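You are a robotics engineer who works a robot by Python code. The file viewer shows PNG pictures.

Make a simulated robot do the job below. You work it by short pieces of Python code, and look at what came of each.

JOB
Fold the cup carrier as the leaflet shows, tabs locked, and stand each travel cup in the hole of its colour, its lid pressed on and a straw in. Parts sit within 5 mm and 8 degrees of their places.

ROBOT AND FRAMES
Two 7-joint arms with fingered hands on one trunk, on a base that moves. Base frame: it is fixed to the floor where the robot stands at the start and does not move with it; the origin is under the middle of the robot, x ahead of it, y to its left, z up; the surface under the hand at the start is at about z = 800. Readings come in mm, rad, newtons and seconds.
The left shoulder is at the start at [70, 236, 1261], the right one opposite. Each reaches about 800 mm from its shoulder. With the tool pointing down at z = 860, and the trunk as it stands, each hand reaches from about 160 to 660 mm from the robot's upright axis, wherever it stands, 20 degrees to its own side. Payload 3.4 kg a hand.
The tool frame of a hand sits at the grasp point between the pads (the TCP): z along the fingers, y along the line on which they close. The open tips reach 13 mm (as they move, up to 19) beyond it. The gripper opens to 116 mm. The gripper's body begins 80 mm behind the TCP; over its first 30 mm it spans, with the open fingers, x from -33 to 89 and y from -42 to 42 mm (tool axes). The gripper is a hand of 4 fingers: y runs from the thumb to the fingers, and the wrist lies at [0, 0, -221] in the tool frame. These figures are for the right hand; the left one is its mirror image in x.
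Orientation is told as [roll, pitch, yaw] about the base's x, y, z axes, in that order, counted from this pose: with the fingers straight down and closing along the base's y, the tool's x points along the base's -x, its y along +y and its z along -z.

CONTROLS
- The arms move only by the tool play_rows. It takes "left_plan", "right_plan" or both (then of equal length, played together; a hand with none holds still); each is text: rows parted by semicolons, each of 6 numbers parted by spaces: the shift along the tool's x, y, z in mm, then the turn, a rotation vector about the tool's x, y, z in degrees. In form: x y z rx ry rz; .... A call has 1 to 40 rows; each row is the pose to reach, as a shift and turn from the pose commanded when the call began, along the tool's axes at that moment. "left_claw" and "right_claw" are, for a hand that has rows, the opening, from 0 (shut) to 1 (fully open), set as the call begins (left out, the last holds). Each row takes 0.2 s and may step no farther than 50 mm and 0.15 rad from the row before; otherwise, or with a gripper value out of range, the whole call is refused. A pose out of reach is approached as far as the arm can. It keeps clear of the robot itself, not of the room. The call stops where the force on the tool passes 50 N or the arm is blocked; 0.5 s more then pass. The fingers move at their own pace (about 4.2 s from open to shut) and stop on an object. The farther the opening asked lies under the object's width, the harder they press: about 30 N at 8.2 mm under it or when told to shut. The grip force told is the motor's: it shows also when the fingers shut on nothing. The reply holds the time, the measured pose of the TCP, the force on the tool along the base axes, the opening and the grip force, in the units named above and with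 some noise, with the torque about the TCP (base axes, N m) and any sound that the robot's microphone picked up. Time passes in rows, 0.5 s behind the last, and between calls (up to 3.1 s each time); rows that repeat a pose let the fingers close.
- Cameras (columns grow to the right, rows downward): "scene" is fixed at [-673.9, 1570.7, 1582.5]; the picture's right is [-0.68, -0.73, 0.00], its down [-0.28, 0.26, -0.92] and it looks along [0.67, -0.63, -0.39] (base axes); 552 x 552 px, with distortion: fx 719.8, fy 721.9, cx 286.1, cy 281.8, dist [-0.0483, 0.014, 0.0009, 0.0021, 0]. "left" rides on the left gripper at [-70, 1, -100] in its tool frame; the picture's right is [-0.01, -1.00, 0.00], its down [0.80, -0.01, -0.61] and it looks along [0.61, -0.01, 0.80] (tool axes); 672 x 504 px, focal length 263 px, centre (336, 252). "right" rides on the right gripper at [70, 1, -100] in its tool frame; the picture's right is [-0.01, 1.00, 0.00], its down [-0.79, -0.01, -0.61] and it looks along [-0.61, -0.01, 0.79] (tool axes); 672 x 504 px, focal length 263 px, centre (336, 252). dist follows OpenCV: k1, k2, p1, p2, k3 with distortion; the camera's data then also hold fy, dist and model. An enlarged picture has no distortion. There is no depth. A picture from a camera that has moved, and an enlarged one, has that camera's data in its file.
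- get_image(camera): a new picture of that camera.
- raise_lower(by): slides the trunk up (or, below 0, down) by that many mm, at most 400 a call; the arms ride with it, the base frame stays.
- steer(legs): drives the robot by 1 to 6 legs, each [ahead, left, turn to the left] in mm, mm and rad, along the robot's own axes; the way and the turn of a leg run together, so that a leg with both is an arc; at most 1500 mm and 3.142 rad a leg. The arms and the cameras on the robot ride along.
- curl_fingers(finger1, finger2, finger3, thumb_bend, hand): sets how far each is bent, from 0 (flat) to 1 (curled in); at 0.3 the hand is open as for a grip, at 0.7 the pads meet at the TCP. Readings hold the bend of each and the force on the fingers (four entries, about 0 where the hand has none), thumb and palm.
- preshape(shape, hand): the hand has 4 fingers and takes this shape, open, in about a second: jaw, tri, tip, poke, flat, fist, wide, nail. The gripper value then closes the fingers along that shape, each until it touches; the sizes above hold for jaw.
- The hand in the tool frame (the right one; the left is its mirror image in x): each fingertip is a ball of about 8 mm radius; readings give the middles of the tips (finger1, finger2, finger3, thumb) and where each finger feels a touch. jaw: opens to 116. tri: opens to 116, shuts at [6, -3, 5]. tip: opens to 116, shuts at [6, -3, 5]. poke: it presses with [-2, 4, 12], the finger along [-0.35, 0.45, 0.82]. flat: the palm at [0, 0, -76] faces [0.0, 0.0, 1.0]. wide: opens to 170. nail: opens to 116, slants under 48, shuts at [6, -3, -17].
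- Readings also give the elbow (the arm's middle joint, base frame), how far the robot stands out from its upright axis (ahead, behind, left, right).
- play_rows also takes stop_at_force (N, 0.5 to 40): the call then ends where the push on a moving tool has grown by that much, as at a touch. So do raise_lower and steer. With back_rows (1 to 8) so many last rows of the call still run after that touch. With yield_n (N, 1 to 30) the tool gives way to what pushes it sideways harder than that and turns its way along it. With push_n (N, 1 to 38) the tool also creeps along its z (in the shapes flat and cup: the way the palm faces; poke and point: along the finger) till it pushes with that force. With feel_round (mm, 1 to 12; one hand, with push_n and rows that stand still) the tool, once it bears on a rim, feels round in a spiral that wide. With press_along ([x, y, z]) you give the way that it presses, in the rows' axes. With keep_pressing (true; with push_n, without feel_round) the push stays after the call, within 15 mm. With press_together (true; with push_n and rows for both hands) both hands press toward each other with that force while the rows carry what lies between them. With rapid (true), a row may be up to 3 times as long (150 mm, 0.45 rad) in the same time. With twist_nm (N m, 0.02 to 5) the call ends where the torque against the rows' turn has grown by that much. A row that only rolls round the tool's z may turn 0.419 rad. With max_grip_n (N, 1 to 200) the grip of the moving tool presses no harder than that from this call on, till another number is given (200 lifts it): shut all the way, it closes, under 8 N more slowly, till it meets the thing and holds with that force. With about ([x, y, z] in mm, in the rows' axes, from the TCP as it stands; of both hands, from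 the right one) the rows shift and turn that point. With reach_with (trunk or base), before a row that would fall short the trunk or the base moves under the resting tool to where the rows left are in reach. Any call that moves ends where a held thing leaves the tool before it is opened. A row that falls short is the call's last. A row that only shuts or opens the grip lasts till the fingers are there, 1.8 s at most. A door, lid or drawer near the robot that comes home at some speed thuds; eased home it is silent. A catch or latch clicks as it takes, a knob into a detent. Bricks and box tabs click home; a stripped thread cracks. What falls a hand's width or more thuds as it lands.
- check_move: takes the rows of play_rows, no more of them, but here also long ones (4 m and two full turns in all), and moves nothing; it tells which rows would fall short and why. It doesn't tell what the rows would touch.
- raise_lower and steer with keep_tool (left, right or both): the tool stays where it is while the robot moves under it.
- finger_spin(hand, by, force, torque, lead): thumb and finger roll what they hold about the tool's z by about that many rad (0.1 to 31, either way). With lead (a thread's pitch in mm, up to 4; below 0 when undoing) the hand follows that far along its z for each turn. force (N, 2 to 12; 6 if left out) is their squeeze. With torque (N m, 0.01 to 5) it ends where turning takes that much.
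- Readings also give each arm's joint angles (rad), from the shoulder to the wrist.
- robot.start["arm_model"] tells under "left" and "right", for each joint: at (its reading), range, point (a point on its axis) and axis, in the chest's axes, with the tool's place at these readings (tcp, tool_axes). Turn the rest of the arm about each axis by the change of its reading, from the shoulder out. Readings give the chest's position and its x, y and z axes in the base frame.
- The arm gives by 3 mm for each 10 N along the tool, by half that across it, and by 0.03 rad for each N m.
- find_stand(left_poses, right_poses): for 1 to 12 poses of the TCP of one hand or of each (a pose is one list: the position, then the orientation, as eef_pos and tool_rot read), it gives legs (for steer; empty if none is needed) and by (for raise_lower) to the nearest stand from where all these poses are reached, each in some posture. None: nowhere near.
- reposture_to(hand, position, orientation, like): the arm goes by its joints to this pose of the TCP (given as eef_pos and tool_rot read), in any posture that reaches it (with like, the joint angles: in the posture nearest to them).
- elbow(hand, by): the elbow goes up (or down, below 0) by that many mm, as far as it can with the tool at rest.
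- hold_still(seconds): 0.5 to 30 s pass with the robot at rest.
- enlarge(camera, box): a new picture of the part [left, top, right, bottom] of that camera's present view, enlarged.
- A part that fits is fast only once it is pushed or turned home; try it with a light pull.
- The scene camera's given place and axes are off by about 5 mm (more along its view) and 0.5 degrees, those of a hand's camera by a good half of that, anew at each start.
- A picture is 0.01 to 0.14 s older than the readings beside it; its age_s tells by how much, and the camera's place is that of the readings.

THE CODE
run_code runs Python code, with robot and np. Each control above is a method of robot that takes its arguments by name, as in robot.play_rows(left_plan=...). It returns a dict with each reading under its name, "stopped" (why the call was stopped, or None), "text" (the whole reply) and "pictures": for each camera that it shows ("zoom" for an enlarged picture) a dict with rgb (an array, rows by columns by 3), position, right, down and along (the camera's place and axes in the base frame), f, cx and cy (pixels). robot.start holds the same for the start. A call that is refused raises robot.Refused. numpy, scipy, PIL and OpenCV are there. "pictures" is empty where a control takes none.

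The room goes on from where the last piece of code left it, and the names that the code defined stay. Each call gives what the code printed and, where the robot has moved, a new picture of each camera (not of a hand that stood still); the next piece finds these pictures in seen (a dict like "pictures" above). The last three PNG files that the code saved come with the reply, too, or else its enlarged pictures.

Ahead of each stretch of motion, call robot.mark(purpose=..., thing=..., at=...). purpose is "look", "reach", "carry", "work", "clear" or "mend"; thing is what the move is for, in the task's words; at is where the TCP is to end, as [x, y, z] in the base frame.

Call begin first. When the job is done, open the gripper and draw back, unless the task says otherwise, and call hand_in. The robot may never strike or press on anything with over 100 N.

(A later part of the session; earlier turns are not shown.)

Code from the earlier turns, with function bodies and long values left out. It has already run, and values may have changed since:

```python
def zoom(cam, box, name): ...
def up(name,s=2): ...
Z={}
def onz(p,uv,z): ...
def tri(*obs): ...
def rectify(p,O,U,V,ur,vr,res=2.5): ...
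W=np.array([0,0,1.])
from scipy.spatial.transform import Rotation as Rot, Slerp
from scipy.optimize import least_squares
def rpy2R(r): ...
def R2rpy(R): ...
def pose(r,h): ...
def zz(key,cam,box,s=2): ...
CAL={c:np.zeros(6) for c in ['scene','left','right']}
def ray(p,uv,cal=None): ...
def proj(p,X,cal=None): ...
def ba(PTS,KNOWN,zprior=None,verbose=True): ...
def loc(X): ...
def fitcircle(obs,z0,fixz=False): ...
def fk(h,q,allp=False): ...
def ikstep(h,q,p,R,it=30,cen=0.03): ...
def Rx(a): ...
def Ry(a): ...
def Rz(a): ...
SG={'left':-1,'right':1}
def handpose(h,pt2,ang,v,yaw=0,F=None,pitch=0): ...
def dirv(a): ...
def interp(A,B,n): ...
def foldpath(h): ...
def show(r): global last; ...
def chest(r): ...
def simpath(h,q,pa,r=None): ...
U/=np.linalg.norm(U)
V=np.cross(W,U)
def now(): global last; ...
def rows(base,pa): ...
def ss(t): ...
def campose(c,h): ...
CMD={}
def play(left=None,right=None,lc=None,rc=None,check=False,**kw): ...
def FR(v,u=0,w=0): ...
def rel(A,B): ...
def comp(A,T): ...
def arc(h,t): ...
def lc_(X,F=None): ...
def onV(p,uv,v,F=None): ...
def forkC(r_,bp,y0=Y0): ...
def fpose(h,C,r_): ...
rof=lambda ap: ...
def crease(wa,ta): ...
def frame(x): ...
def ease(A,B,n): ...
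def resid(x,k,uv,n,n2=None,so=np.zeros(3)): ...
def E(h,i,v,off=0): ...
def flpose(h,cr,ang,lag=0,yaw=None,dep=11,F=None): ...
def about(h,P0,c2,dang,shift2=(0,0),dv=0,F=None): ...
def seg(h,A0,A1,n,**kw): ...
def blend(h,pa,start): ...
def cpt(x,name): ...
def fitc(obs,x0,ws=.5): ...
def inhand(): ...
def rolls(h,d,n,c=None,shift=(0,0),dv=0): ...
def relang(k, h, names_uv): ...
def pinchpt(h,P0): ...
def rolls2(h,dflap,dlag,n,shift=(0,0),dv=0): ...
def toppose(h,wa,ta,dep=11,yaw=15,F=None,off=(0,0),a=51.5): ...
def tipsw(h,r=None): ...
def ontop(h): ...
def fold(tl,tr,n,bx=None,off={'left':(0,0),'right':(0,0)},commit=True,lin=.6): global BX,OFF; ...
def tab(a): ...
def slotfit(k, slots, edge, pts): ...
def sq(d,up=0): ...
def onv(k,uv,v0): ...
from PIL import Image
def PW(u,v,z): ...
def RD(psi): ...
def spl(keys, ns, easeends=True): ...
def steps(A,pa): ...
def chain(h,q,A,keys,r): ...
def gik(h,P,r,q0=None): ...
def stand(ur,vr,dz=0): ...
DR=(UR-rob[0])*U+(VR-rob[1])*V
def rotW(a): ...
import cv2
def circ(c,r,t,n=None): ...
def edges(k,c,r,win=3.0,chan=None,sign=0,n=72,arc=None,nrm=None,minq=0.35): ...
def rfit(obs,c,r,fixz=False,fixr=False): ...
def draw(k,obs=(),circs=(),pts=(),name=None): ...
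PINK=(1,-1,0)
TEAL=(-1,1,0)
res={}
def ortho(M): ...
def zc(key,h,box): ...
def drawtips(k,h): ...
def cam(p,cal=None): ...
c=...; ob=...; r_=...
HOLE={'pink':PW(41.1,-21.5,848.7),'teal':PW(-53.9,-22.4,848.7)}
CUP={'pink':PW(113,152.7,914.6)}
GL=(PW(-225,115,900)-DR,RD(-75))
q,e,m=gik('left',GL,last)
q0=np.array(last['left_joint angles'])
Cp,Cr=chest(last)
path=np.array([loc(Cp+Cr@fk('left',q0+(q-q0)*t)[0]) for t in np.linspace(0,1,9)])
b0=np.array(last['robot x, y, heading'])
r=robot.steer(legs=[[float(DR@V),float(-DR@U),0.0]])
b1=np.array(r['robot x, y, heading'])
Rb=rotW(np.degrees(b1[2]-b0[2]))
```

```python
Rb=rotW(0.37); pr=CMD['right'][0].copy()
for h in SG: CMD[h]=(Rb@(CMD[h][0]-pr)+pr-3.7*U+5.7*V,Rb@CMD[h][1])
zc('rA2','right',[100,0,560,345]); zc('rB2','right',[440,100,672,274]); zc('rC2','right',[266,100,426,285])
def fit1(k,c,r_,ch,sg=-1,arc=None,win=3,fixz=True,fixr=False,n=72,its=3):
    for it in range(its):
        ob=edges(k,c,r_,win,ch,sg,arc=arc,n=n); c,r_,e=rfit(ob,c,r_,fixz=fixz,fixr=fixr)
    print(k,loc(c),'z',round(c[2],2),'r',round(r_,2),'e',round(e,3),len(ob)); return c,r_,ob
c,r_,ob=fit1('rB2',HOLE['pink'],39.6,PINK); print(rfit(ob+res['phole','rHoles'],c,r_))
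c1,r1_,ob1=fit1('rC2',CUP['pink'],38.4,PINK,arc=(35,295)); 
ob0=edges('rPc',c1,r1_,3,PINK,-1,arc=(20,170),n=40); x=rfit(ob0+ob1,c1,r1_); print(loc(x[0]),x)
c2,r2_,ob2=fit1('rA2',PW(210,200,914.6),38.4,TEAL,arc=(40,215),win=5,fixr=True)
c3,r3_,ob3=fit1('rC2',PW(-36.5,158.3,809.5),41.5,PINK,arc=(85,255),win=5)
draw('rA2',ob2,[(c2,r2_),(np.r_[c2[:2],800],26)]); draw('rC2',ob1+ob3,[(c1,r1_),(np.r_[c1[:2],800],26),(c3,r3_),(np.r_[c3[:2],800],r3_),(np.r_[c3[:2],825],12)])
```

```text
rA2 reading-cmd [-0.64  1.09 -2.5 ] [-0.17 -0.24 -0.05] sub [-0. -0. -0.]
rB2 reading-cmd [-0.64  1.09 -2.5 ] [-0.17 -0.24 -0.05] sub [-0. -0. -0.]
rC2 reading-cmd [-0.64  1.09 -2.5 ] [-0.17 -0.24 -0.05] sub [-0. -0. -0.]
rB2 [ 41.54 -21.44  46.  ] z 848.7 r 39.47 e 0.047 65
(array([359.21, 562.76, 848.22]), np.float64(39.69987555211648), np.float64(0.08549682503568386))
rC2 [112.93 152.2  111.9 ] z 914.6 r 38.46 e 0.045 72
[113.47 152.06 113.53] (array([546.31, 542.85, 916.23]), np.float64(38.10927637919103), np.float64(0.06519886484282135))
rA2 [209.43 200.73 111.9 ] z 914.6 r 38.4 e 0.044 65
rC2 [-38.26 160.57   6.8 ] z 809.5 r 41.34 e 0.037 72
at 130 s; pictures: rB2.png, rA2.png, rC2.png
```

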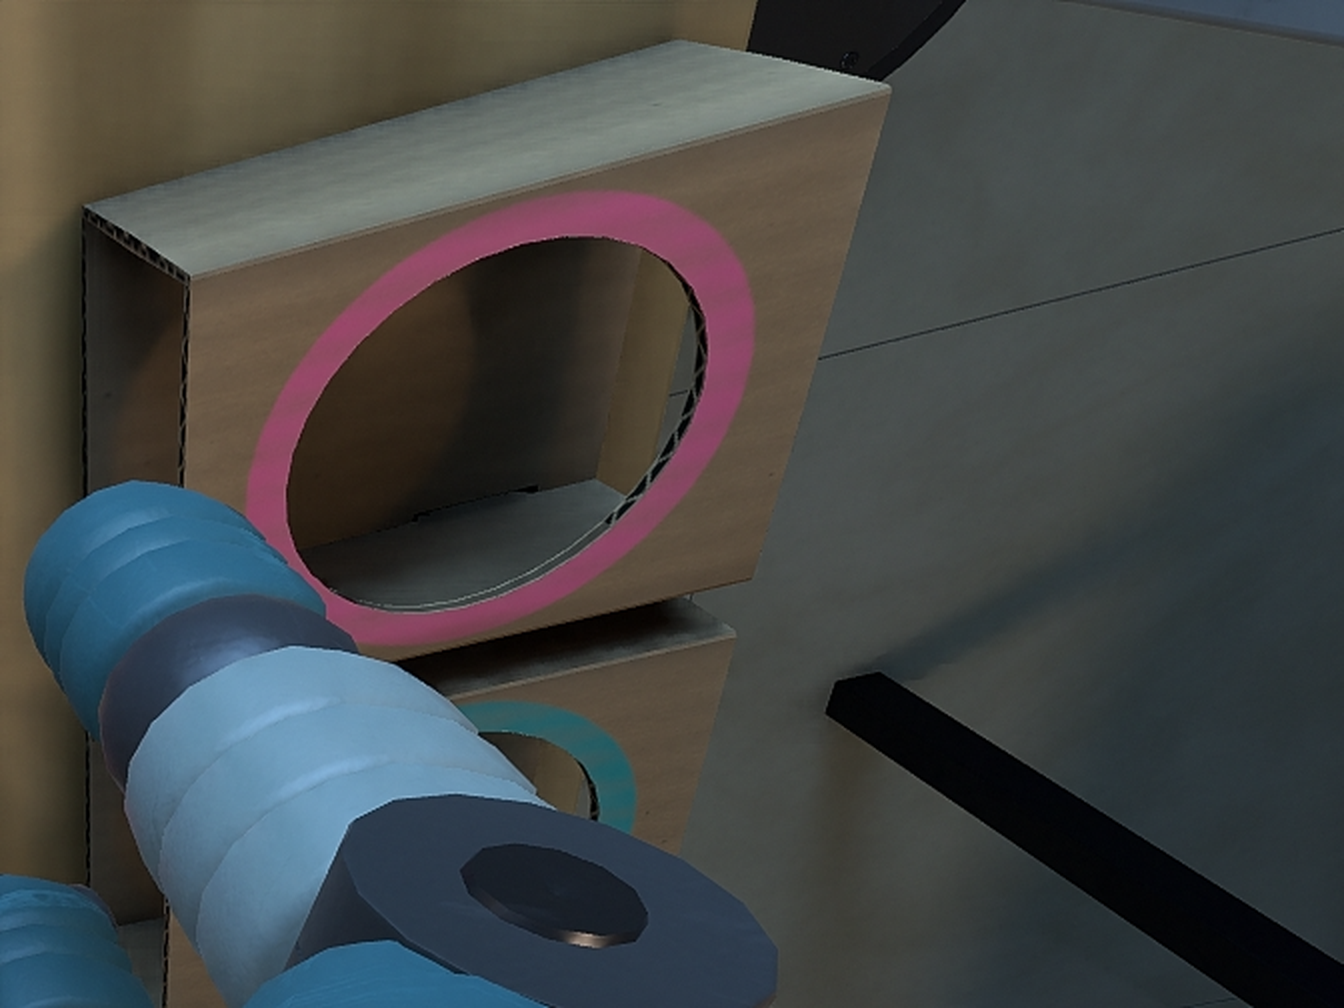

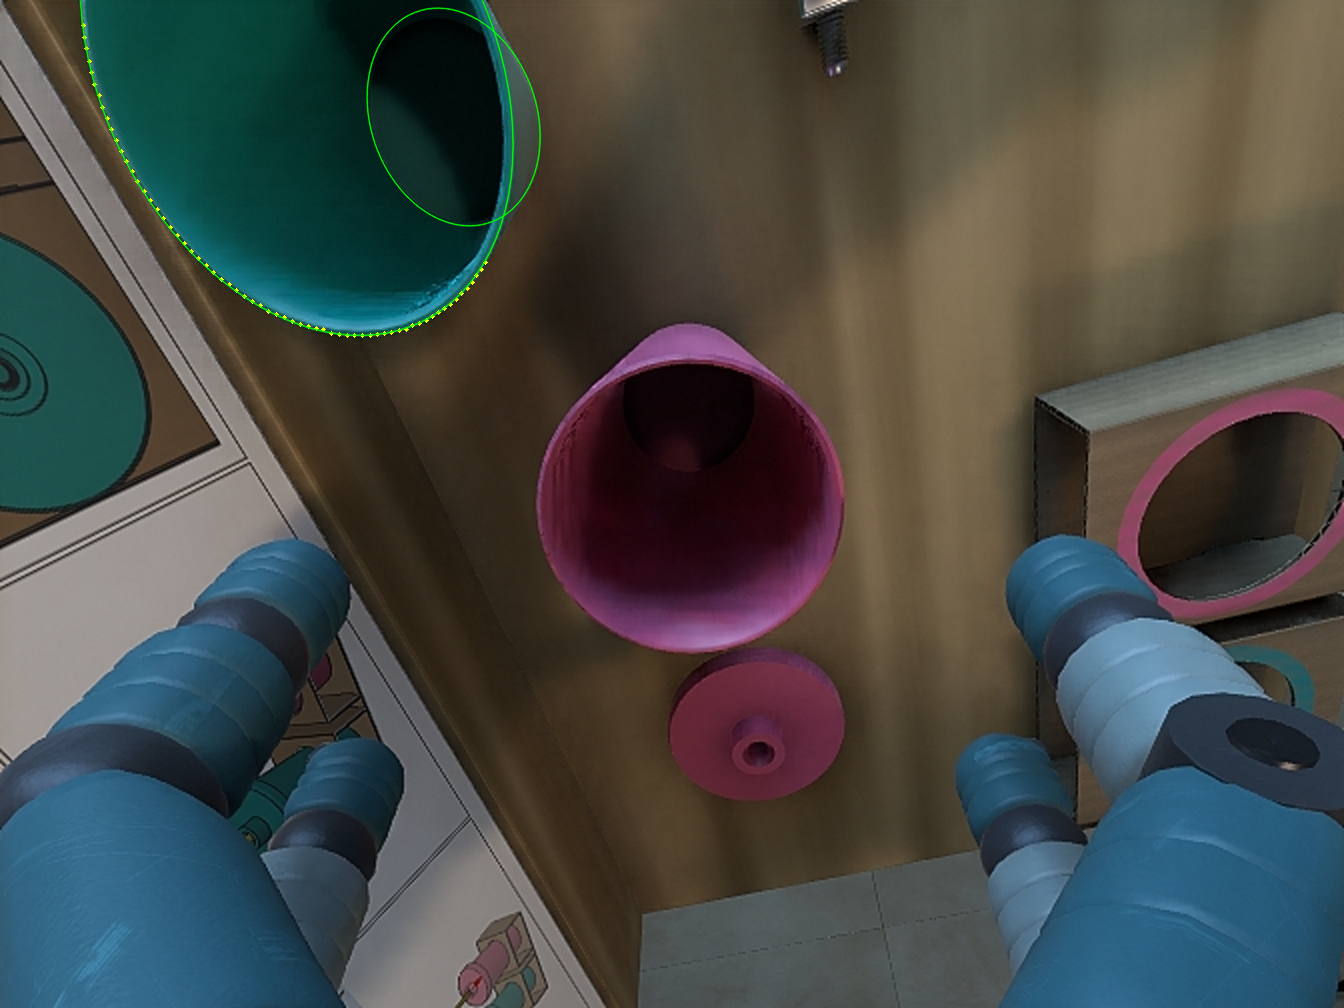

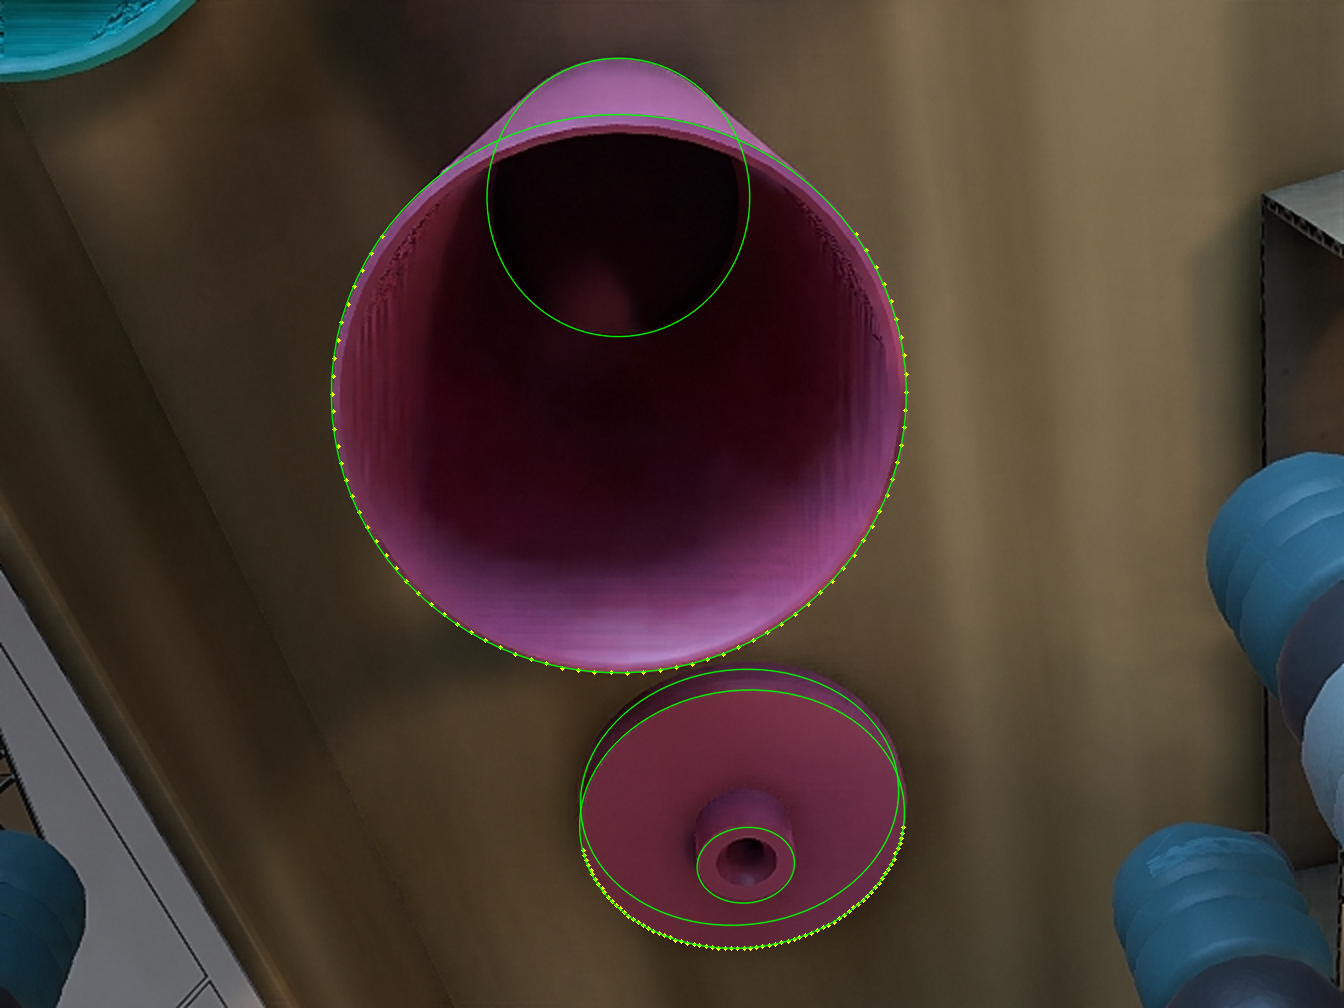

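```python
CUP={'pink':PW(113.2,152.1,915.5),'teal':PW(209.4,200.5,915.5)}
G=(np.r_[CUP['pink'][:2],898],RD(75))
robot.mark(purpose='reach',thing='pink travel cup',at=[float(x) for x in G[0]])
r=play(right=ease(CMD['right'],G,6),rc=84,max_grip_n=12)
if r['stopped'] is None:
    r=play(right=[G],rc=0,max_grip_n=12)
print(r['right_fingertips'])
zc('r1','right',[100,60,572,414])
```

```text
t 131.7 stopped None base [1.8, 456.5, 0.282] chest [7.9, 457.4, 1261.5]
left uvw [-223.5   114.46   97.3 ] F [ 0.29 -0.09 -0.4 ] M [-0.03 -0.01 -0.01] w 96.8 g 0.0 [0.0, 0.0, 0.0, 0.0, 0.0, 0.0] q [0.876, 0.81, -1.03, 1.541, 1.11, -1.555, 0.867]
right uvw [111.78 150.77  95.2 ] F [-0.46 -0.49 -0.5 ] M [0.   0.   0.02] w 84.3 g 0.0 [0.0, 0.1, 0.1, 0.1, 0.0, 0.0] q [0.796, 0.023, -0.66, 1.126, 0.475, -1.772, -2.292]
right joints allow a turn about the tool's z of [2.443, -0.873]
right err [-1.42 -1.33 -0.1 ] [-0.06 -0.22 -0.2 ]
t 135.3 stopped None base [1.8, 456.5, 0.282] chest [7.4, 457.3, 1261.6]
left uvw [-223.56  114.27   97.4 ] F [-0.32 -0.01 -1.2 ] M [-0.01  0.01 -0.01] w 96.8 g 0.1 [0.0, 0.0, 0.0, 0.0, 0.1, 0.1] q [0.876, 0.81, -1.03, 1.539, 1.11, -1.555, 0.867]
right uvw [111.96 151.35  97.6 ] F [-0.64  0.3   2.5 ] M [ 0.14 -0.05  0.03] w 5.6 g 11.8 [8.8, 9.6, 11.3, 0.0, 11.8, 0.0] q [0.794, 0.024, -0.661, 1.131, 0.473, -1.772, -2.29]
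left_mean force [-0.02, 0.03, 0.23]
right_mean force [0.15, 0.08, 0.4]
right_touch [[16.1, 4.7, 2.0], [-15.1, 4.5, 1.4], [-22.2, -9.2, 9.6], [21.5, -5.1, 9.6]]
right joints allow a turn about the tool's z of [2.443, -0.873]
right err [-1.24 -0.75  2.3 ] [ 0.27 -0.31 -0.2 ]
[[19.2, 9.2, 3.9], [-19.2, 8.6, 3.8], [-19.4, -10.5, 4.0], [18.0, -9.4, 4.2]]
r1 reading-cmd [-0.99 -2.36  0.1 ] [ 0.21 -0.31 -0.3 ] sub [-0.  0.  0.]
at 135 s; pictures: scene, right, r1.png
```

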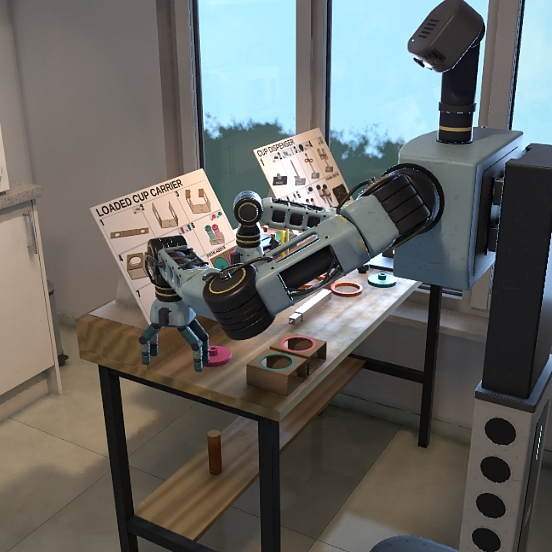

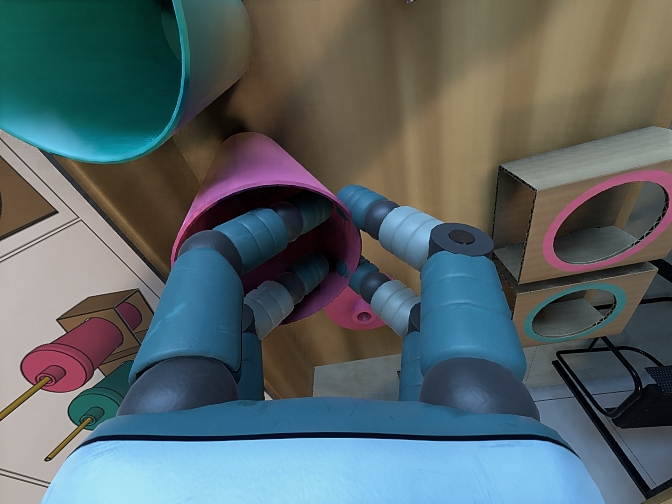

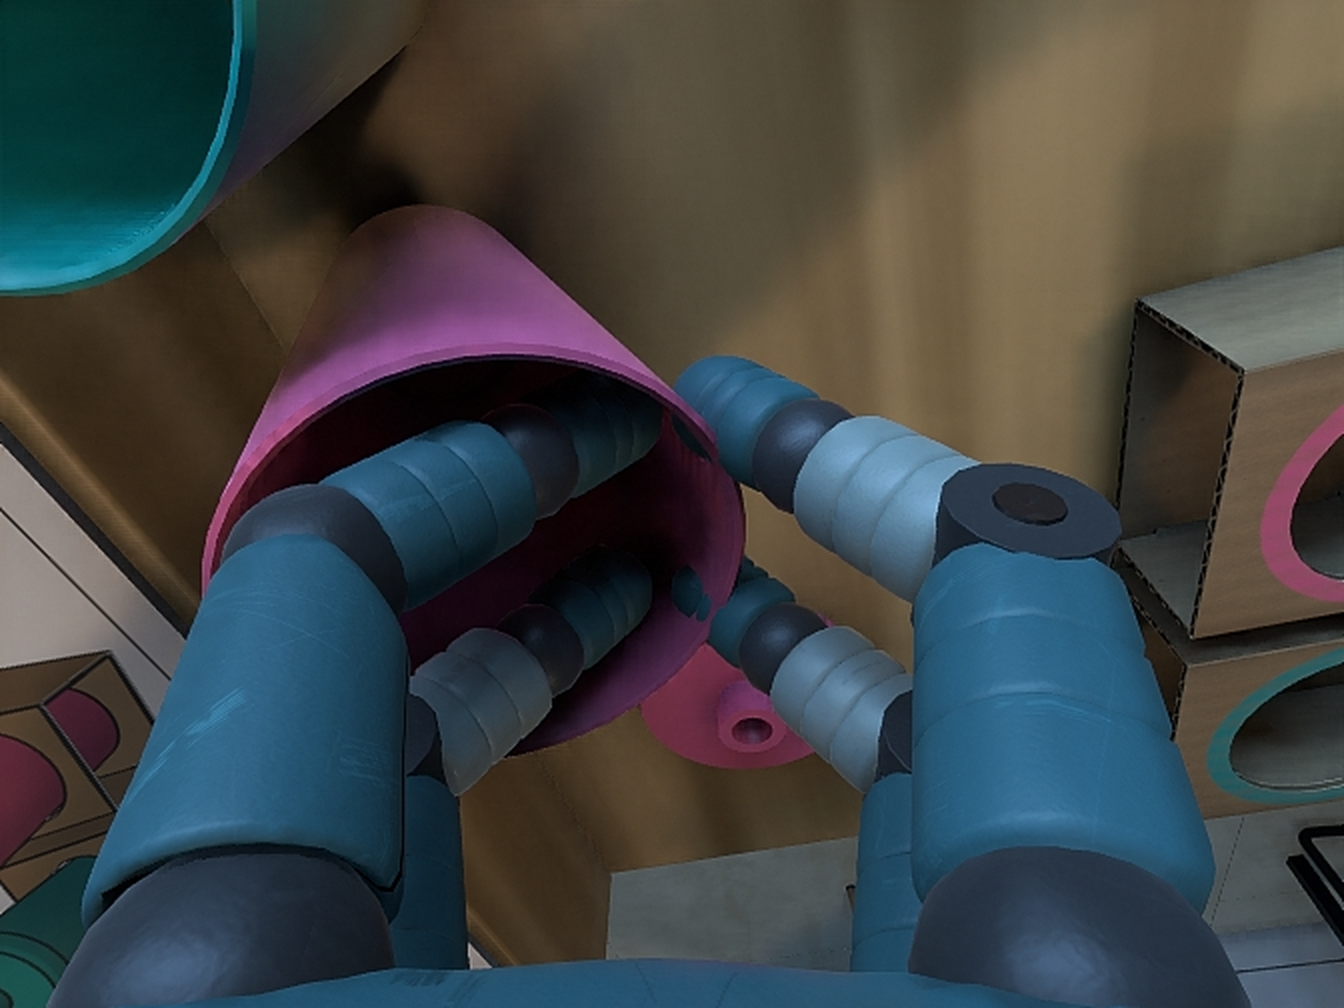

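```python
print(r['text'])
zc('r1','right',[150,110,430,340]); zz('s1','scene',[200,220,320,360])
```

```text
time_s: 135.3
left_eef_pos: [414.2, 855.2, 900.1]
left_tool_rot: [0.002, 0.0, -1.023]
left_ft_force: [-0.1, 0.3, -1.2]
left_mean force: [-0.02, 0.03, 0.23]
left_moment: [0.01, 0.01, -0.01]
left_width: 96.8
left_finger_force: 0.1
left_shape: jaw
left_bend: [0.37, 0.37, 0.37, 0.37]
left_finger forces: [0.0, 0.0, 0.0, 0.0, 0.1, 0.1]
left_fingertips: [[-18.6, 56.5, 5.7], [18.4, 56.0, 4.9], [18.9, -56.0, 4.2], [-17.6, -56.3, 4.5]]
left_joint angles: [0.876, 0.81, -1.03, 1.539, 1.11, -1.555, 0.867]
left_elbow: [114.1, 922.2, 1141.0]
right_eef_pos: [545.2, 544.1, 900.3]
right_tool_rot: [-0.006, 0.004, 1.594]
right_ft_force: [0.1, 0.7, 2.5]
right_mean force: [0.15, 0.08, 0.4]
right_moment: [-0.01, -0.15, 0.03]
right_width: 5.6
right_finger_force: 11.8
right_shape: jaw
right_bend: [0.7, 0.69, 0.69, 0.69]
right_finger forces: [8.8, 9.6, 11.3, 0.0, 11.8, 0.0]
right_fingertips: [[19.2, 9.2, 3.9], [-19.2, 8.6, 3.8], [-19.4, -10.5, 4.0], [18.0, -9.4, 4.2]]
right_touch: [[16.1, 4.7, 2.0], [-15.1, 4.5, 1.4], [-22.2, -9.2, 9.6], [21.5, -5.1, 9.6]]
right_joint angles: [0.794, 0.024, -0.661, 1.131, 0.473, -1.772, -2.29]
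right_elbow: [336.5, 318.8, 1084.2]
right joints allow a turn about the tool's z of: [2.443, -0.873]
trunk travel left (down, up): [-768.0, 172.0]
robot x, y, heading: [1.8, 456.5, 0.282]
stands out: [601.0, 263.0, 494.0, 300.0]
chest position: [7.4, 457.3, 1261.6]
chest axes: [[0.9596, 0.2814, -0.0027], [-0.2814, 0.9596, -0.0009], [0.0023, 0.0016, 1.0]]
r1 reading-cmd [-0.99 -2.36  0.1 ] [ 0.21 -0.31 -0.3 ] sub [-0.  0.  0.]
at 135 s; pictures: r1.png, s1.png
```

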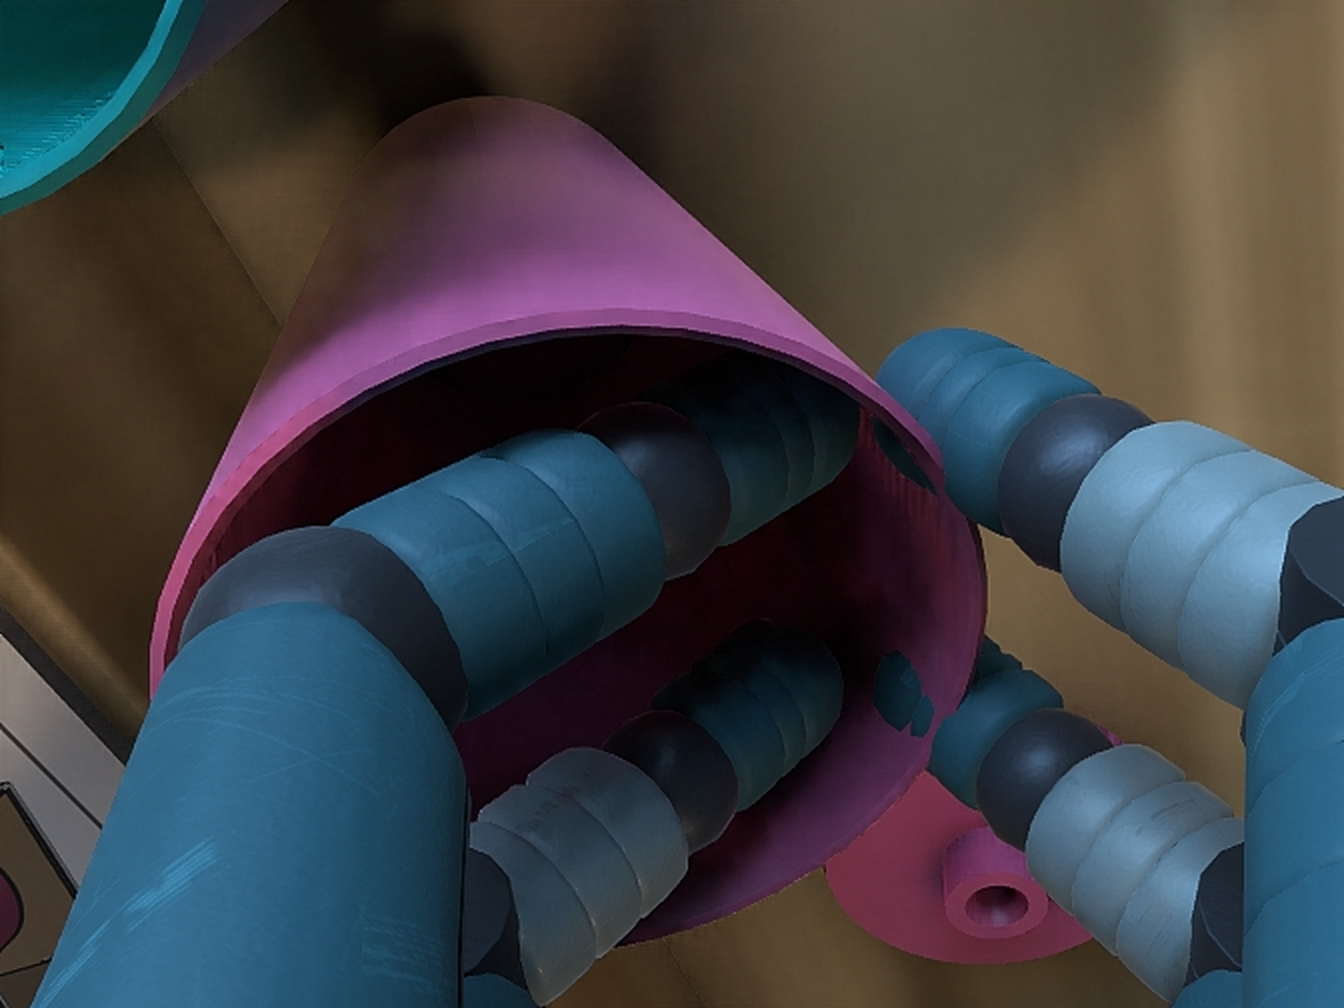

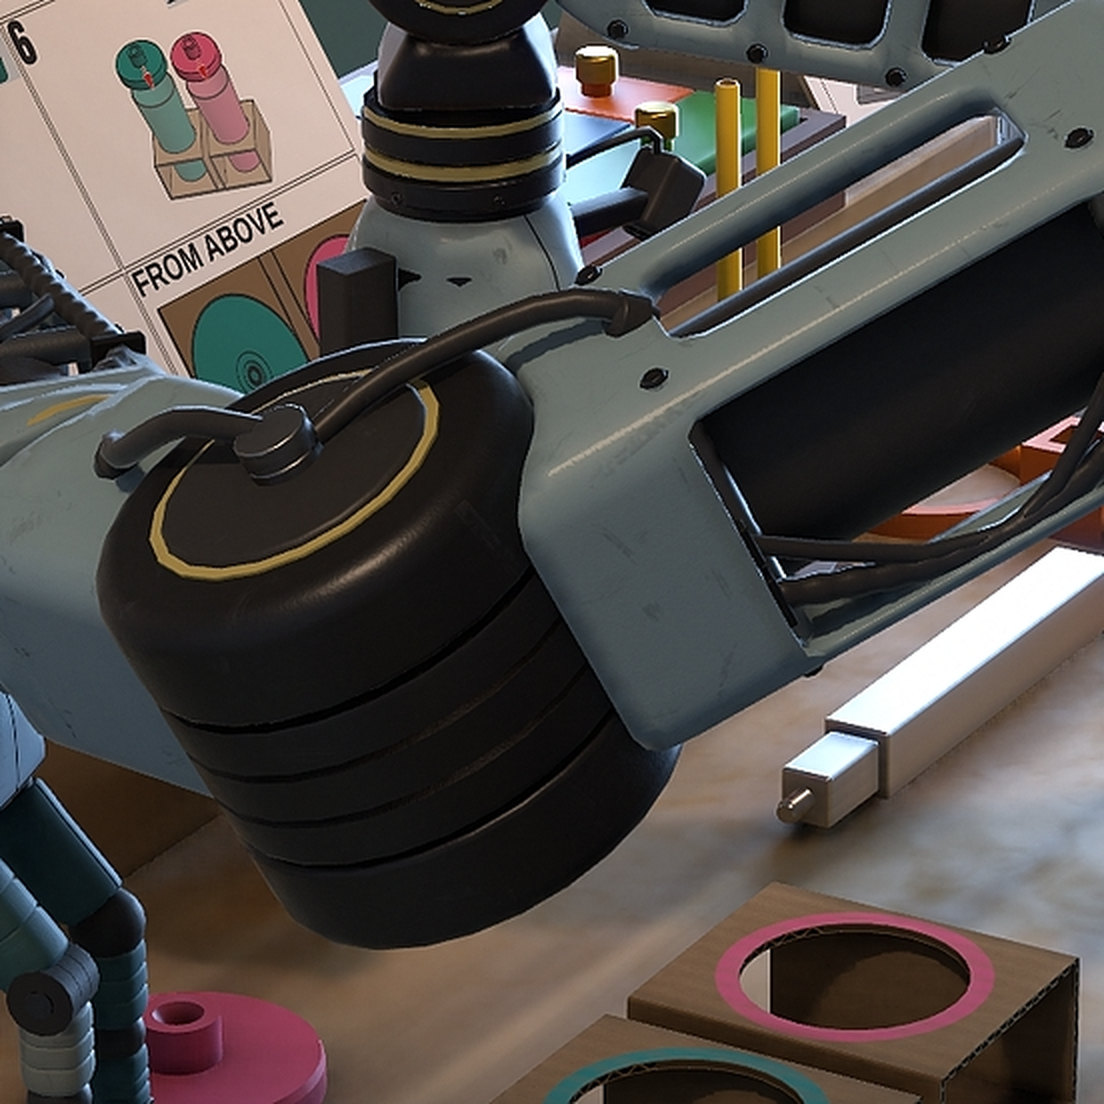

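```python
HC,RR,RB=115.3,38.0,26.0
def cdist(k,uv,c,r,n):
    P=proj(k,circ(c,r,np.linspace(0,2*np.pi,361),n)); A=P[:-1];B=P[1:]; out=[]
    for p in uv:
        t=np.clip(((p-A)*(B-A)).sum(1)/((B-A)**2).sum(1),0,1); d=A+(B-A)*t[:,None]-p; L=np.linalg.norm(d,axis=1); i=np.argmin(L)
        e=B[i]-A[i]; out.append(L[i]*np.sign(e[0]*d[i,1]-e[1]*d[i,0]))
    return np.array(out)
def fitcup(k,rim,bot,x0):
    def un(x):
        n=W+x[3]*U+x[4]*V; n/=np.linalg.norm(n); return PW(*x[:3]),n
    def f(x):
        c,n=un(x); return np.r_[cdist(k,np.array(rim,float),c,RR,n),cdist(k,np.array(bot,float),c-HC*n,RB,n)]
    s=least_squares(f,x0,x_scale=[1,1,1,.01,.01],loss='soft_l1',f_scale=2); c,n=un(s.x)
    b=c-HC*n; low=circ(b,RB,np.linspace(0,6.3,200),n); low=low[np.argmin(low[:,2])]
    print('rim',loc(c),c[2],'tilt u,v',np.degrees(np.arctan(s.x[3:])),'bottom',loc(b),'lowest',loc(low),low[2],'res',np.abs(s.fun).mean(),np.abs(s.fun).max())
    draw(k,[(k,p) for p in rim+bot],[]); im=np.array(Image.open(k+'.png'))
    for cc,rr in ((c,RR),(b,RB)): cv2.polylines(im,[np.int32(proj(k,circ(cc,rr,np.linspace(0,6.3,90),n))*16-8)],True,(0,255,0),1,cv2.LINE_AA,4)
    Image.fromarray(im).save(k+'.png'); return c,n
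rim=[(150,660),(165,580),(205,503),(270,435),(350,383),(450,337),(550,315),(620,309),(720,320),(820,353),(900,410),(977,530),(988,600),(975,680),(930,765),(830,865),(730,915),(640,943)]
bot=[(385,137),(420,112),(490,96),(550,107),(585,126)]
c,n=fitcup('r1',rim,bot,[113,175,905,0,-0.1])
T,R=CMD['right']; print('tool frame',R.T@(c-T),R.T@n)
zc('r2','right',[0,0,260,200]); fit1('r2',CUP['teal'],38,TEAL,arc=(120,215),win=4,fixr=True);
```

```text
rim [118.91 173.75 113.54] 916.240314242922 tilt u,v [ -6.15 -17.95] bottom [130.68 209.1    4.43] lowest [122.78 185.8   -3.98] 798.7243832004024 res 1.1708815036183775 2.8522818599122446
tool frame [ -0.08 -22.39 -18.24] [-0.02  0.32 -0.95]
r2 reading-cmd [-0.99 -2.36  0.1 ] [ 0.21 -0.31 -0.3 ] sub [-0.  0.  0.]
r2 [210.26 199.9  112.8 ] z 915.5 r 38.0 e 0.107 69
at 135 s; pictures: r1.png, r2.png
```

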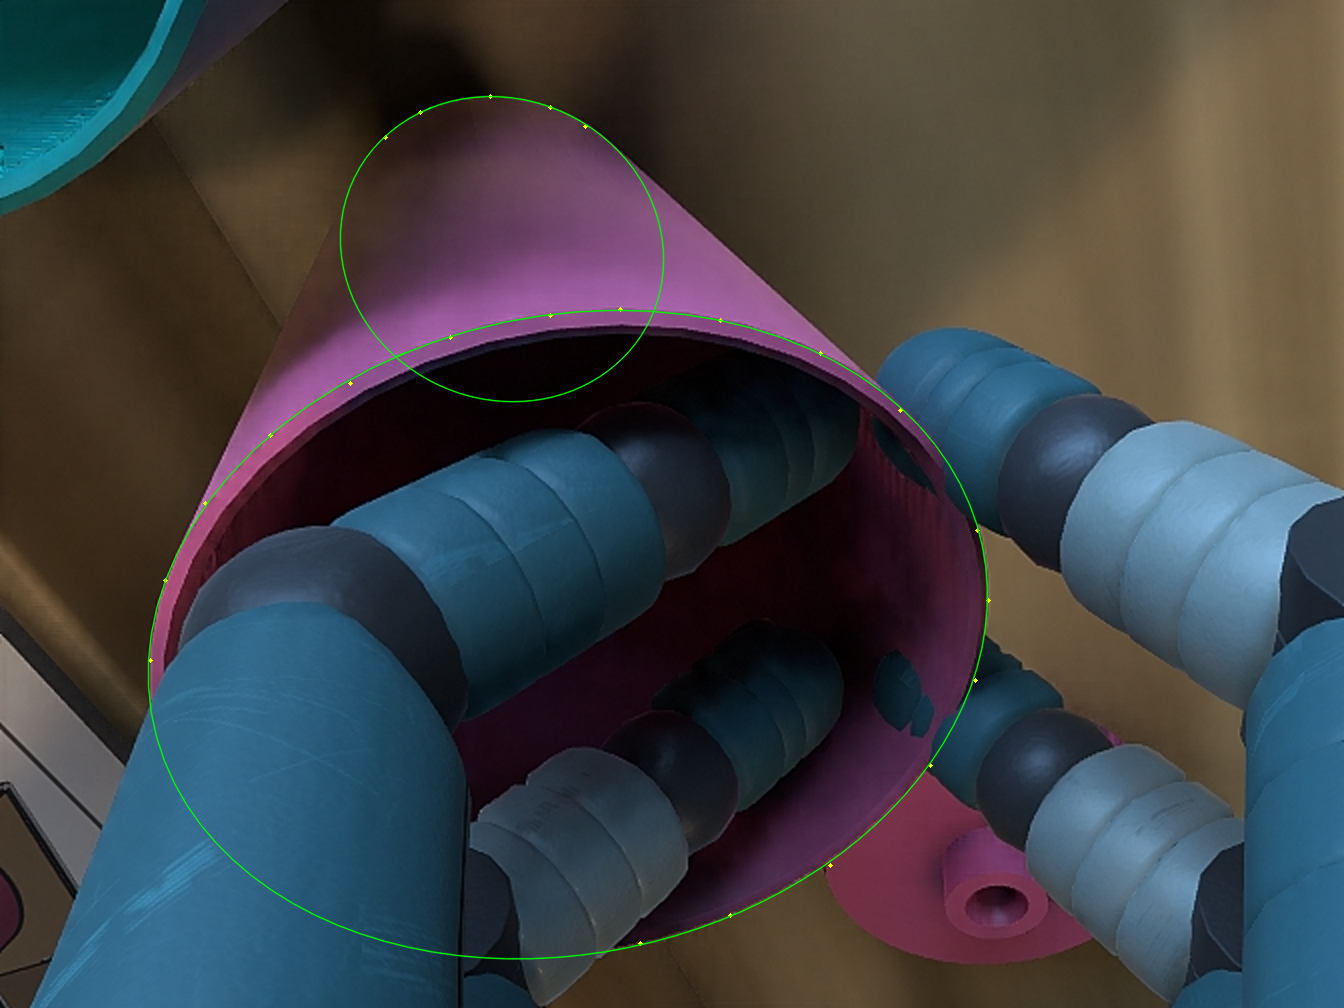

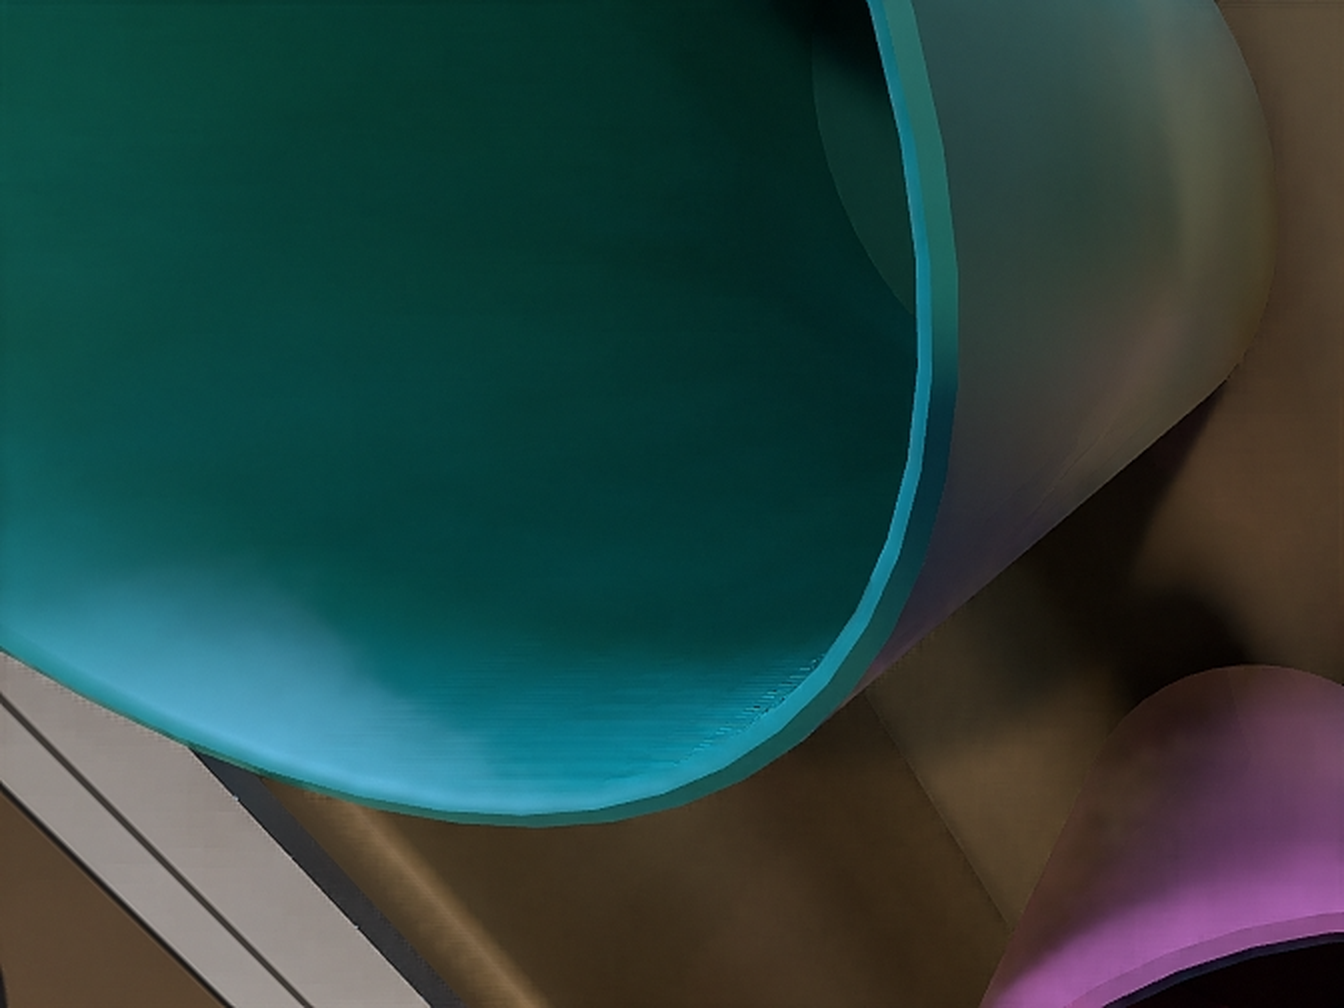

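```python
T,R=CMD['right']; ct,nt=R.T@(c-T),R.T@n
def align(a,b):
    v=np.cross(a,b); s=np.linalg.norm(v)
    return np.eye(3) if s<1e-9 else Rot.from_rotvec(v/s*np.arctan2(s,a@b)).as_matrix()
def holdpose(ct,nt,X,Rn):
    R=align(Rn@nt,W)@Rn; return (X-R@ct,R)
H=holdpose(ct,nt,np.r_[HOLE['pink'][:2],872+HC],RD(25))
mid=interp(CMD['right'],H,4)[0]; mid=(T+62*W-15*V,mid[1])
PR=spl([CMD['right'],mid,H],[4,8]); print(steps(CMD['right'],PR))
print(np.array([loc(p+R_@(ct-HC*nt)) for p,R_ in PR]))
Q,E=simpath('right',last['right_joint angles'],PR); print(np.c_[Q,E][::2])
play(right=PR,check=True)
robot.mark(purpose='carry',thing='pink travel cup',at=[float(x) for x in H[0]-69*W])
r=play(right=PR)
zc('r1','right',[130,40,450,340]); zz('s1','scene',[230,260,370,400])
```

```text
(np.float64(35.09396670333426), np.float64(0.1161901436249469))
[[131.38 206.9   12.88]
 [133.01 201.13  31.77]
 [134.9  193.01  51.39]
 [136.49 183.9   62.01]
 [133.78 168.15  64.45]
 [124.17 141.64  66.12]
 [109.53 108.29  67.25]
 [ 91.94  72.07  68.03]
 [ 73.71  37.01  68.58]
 [ 57.37   7.1   68.98]
 [ 45.6  -13.7   69.22]
 [ 41.1  -21.5   69.3 ]]
[[ 0.83  0.03 -0.69  1.11  0.53 -1.77 -2.26  0.  ]
 [ 0.88  0.08 -0.7   1.2   0.65 -1.87 -2.08  0.  ]
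 [ 0.87  0.13 -0.71  1.3   0.76 -1.91 -1.87  0.  ]
 [ 0.79  0.17 -0.74  1.52  0.87 -1.94 -1.51  0.  ]
 [ 0.7   0.21 -0.8   1.75  0.95 -1.91 -1.11  0.  ]
 [ 0.68  0.24 -0.89  1.89  1.01 -1.84 -0.82  0.  ]]
every row is in reach
right fingertips at the last pose, as now bent (base frame): [[320.0, 579.0, 976.0], [348.0, 604.0, 976.0], [360.0, 590.0, 970.0], [331.0, 567.0, 970.0]]
t 138.4 stopped None base [1.8, 456.5, 0.282] chest [7.5, 457.3, 1261.8]
left uvw [-223.47  114.56   97.2 ] F [-0.15 -0.16 -0.3 ] M [ 0.04 -0.02 -0.01] w 96.8 g 0.1 [0.0, 0.0, 0.0, 0.1, 0.1, 0.0] q [0.878, 0.808, -1.03, 1.538, 1.11, -1.553, 0.866]
right uvw [ 15.08 -32.38 173.2 ] F [ 0.99 -0.19 -0.1 ] M [-0.05  0.02  0.02] w 5.6 g 11.6 [8.5, 9.6, 10.2, 0.0, 10.8, 0.0] q [0.634, 0.223, -0.867, 1.925, 0.965, -1.864, -0.801]
right_touch [[16.0, 3.4, 2.5], [-15.7, 2.5, 2.1], [-22.8, -5.4, 3.5], [20.4, -4.5, 3.1]]
right joints allow a turn about the tool's z of [3.84, -2.269]
right err [-1.4   0.38 -1.36] [ 0.15 -0.09  0.19]
r1 reading-cmd [ 0.29 -0.41 -2.37] [ 0.06 -0.13  0.12] sub [0. 0. 0.]
at 138 s; pictures: scene, right, r1.png, s1.png
```

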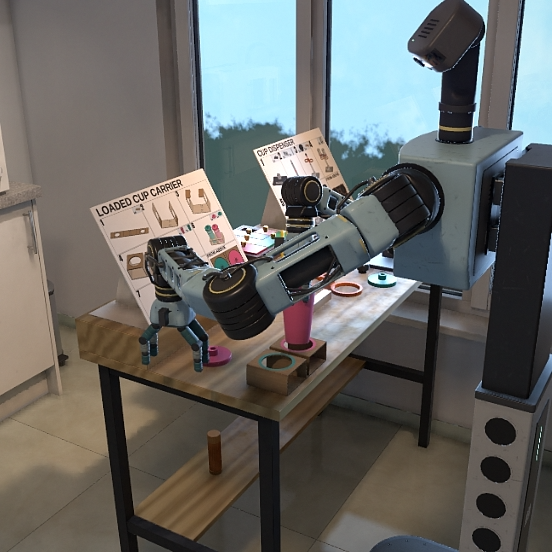

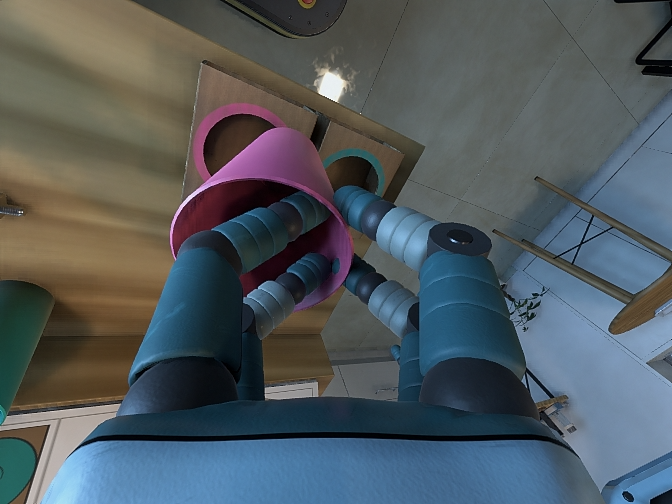

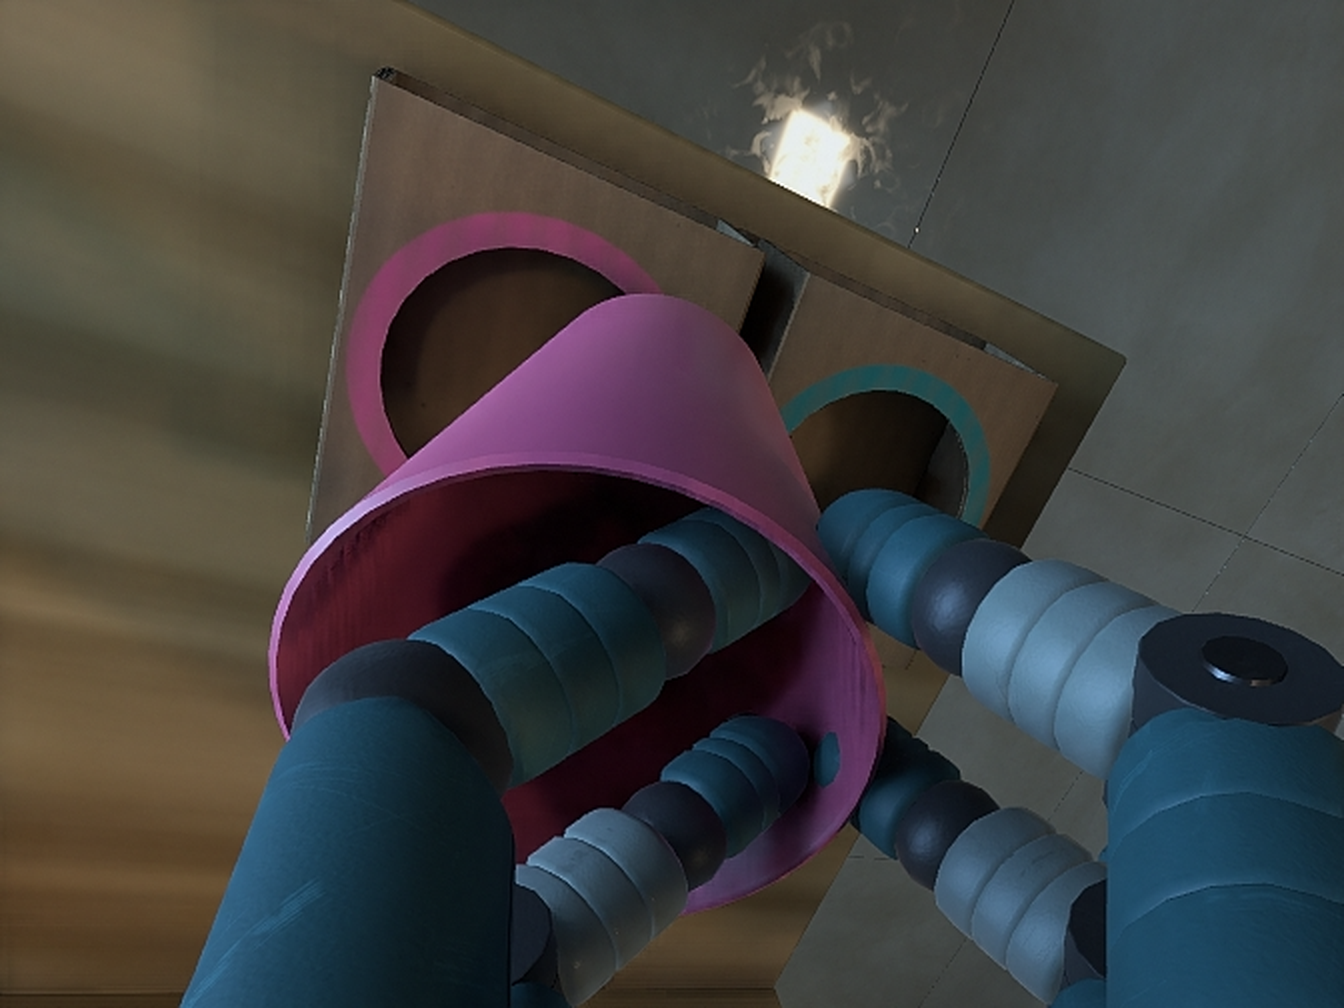

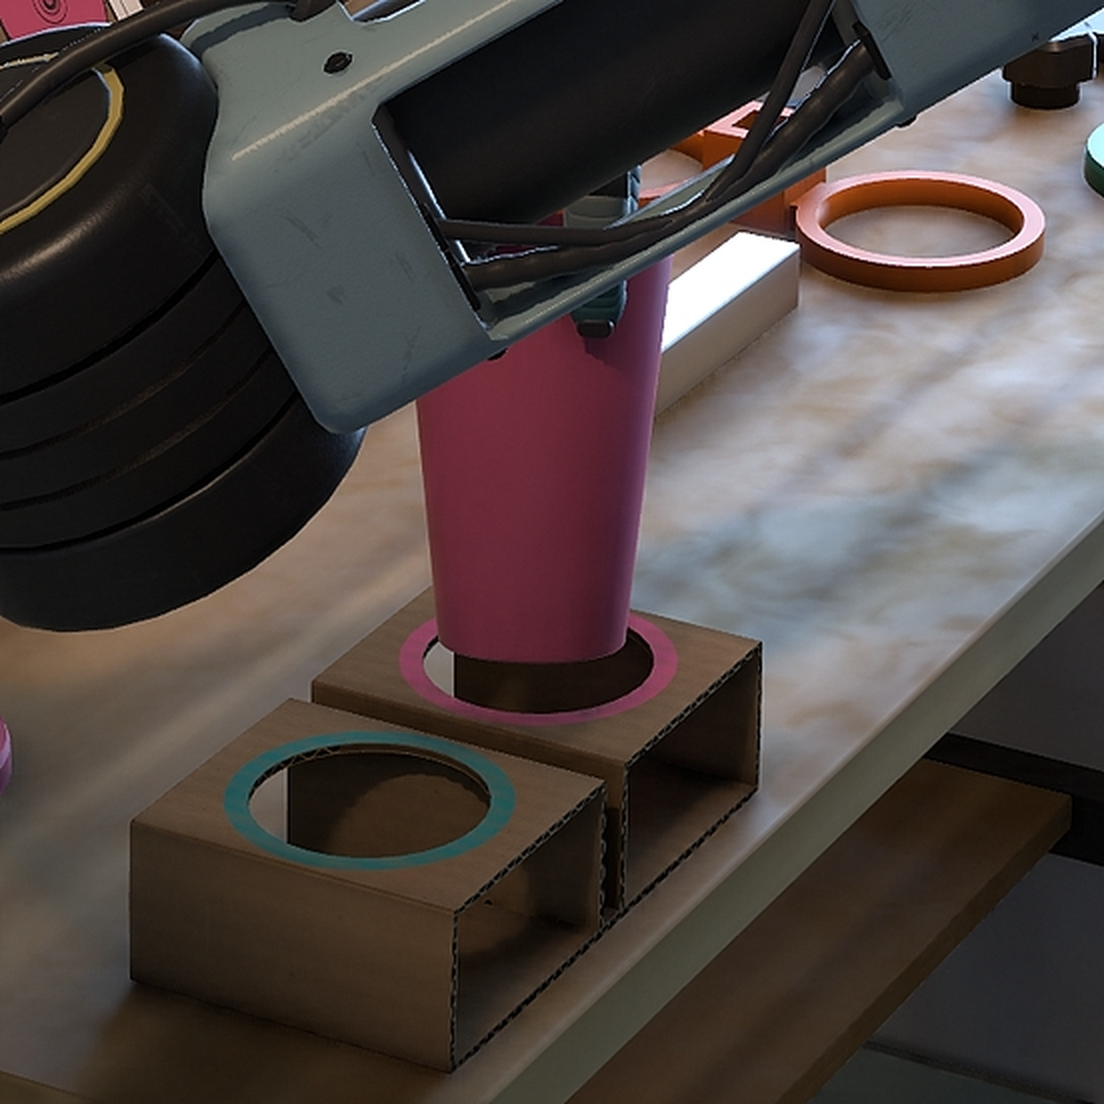

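```python
rim=[(284,735),(269,670),(282,595),(330,525),(400,480),(470,459),(545,451),(630,461),(700,484),(770,522),(830,572),(870,635),(886,705),(876,775),(845,828),(790,873),(730,902),(690,914)]
bot=[(595,304),(620,296),(650,294),(690,302),(725,322),(745,343)]
c,n=fitcup('r1',rim,bot,[41,-21,985,0.2,0.05])
T,R=CMD['right']; ct,nt=R.T@(c-T),R.T@n; print(ct,nt)
fit1('r1',HOLE['pink'],39.6,PINK,arc=(-105,30),fixr=True); fit1('r1',HOLE['teal'],39.6,TEAL,arc=(-170,-50),fixr=True)
im=np.array(Image.open('s1.png'))
for cc,rr in ((c,RR),(c-HC*n,RB)): cv2.polylines(im,[np.int32(proj('s1',circ(cc,rr,np.linspace(0,6.3,90),n))*16-8)],True,(0,255,0),1,cv2.LINE_AA,4)
Image.fromarray(im).save('s1.png')
```

```text
rim [ 44.24 -20.08 176.88] 979.5844369596655 tilt u,v [13.07  6.37] bottom [ 18.31 -32.55  65.23] lowest [ 40.92 -21.47  58.74] 861.4441635147606 res 0.7135921481385257 1.8974125332277416
[  0.09 -28.14 -12.05] [-0.02  0.08 -1.  ]
r1 [ 42.22 -21.26  46.  ] z 848.7 r 39.6 e 0.032 72
r1 [-52.96 -21.59  46.  ] z 848.7 r 39.6 e 0.026 72
at 138 s; pictures: r1.png, s1.png
```

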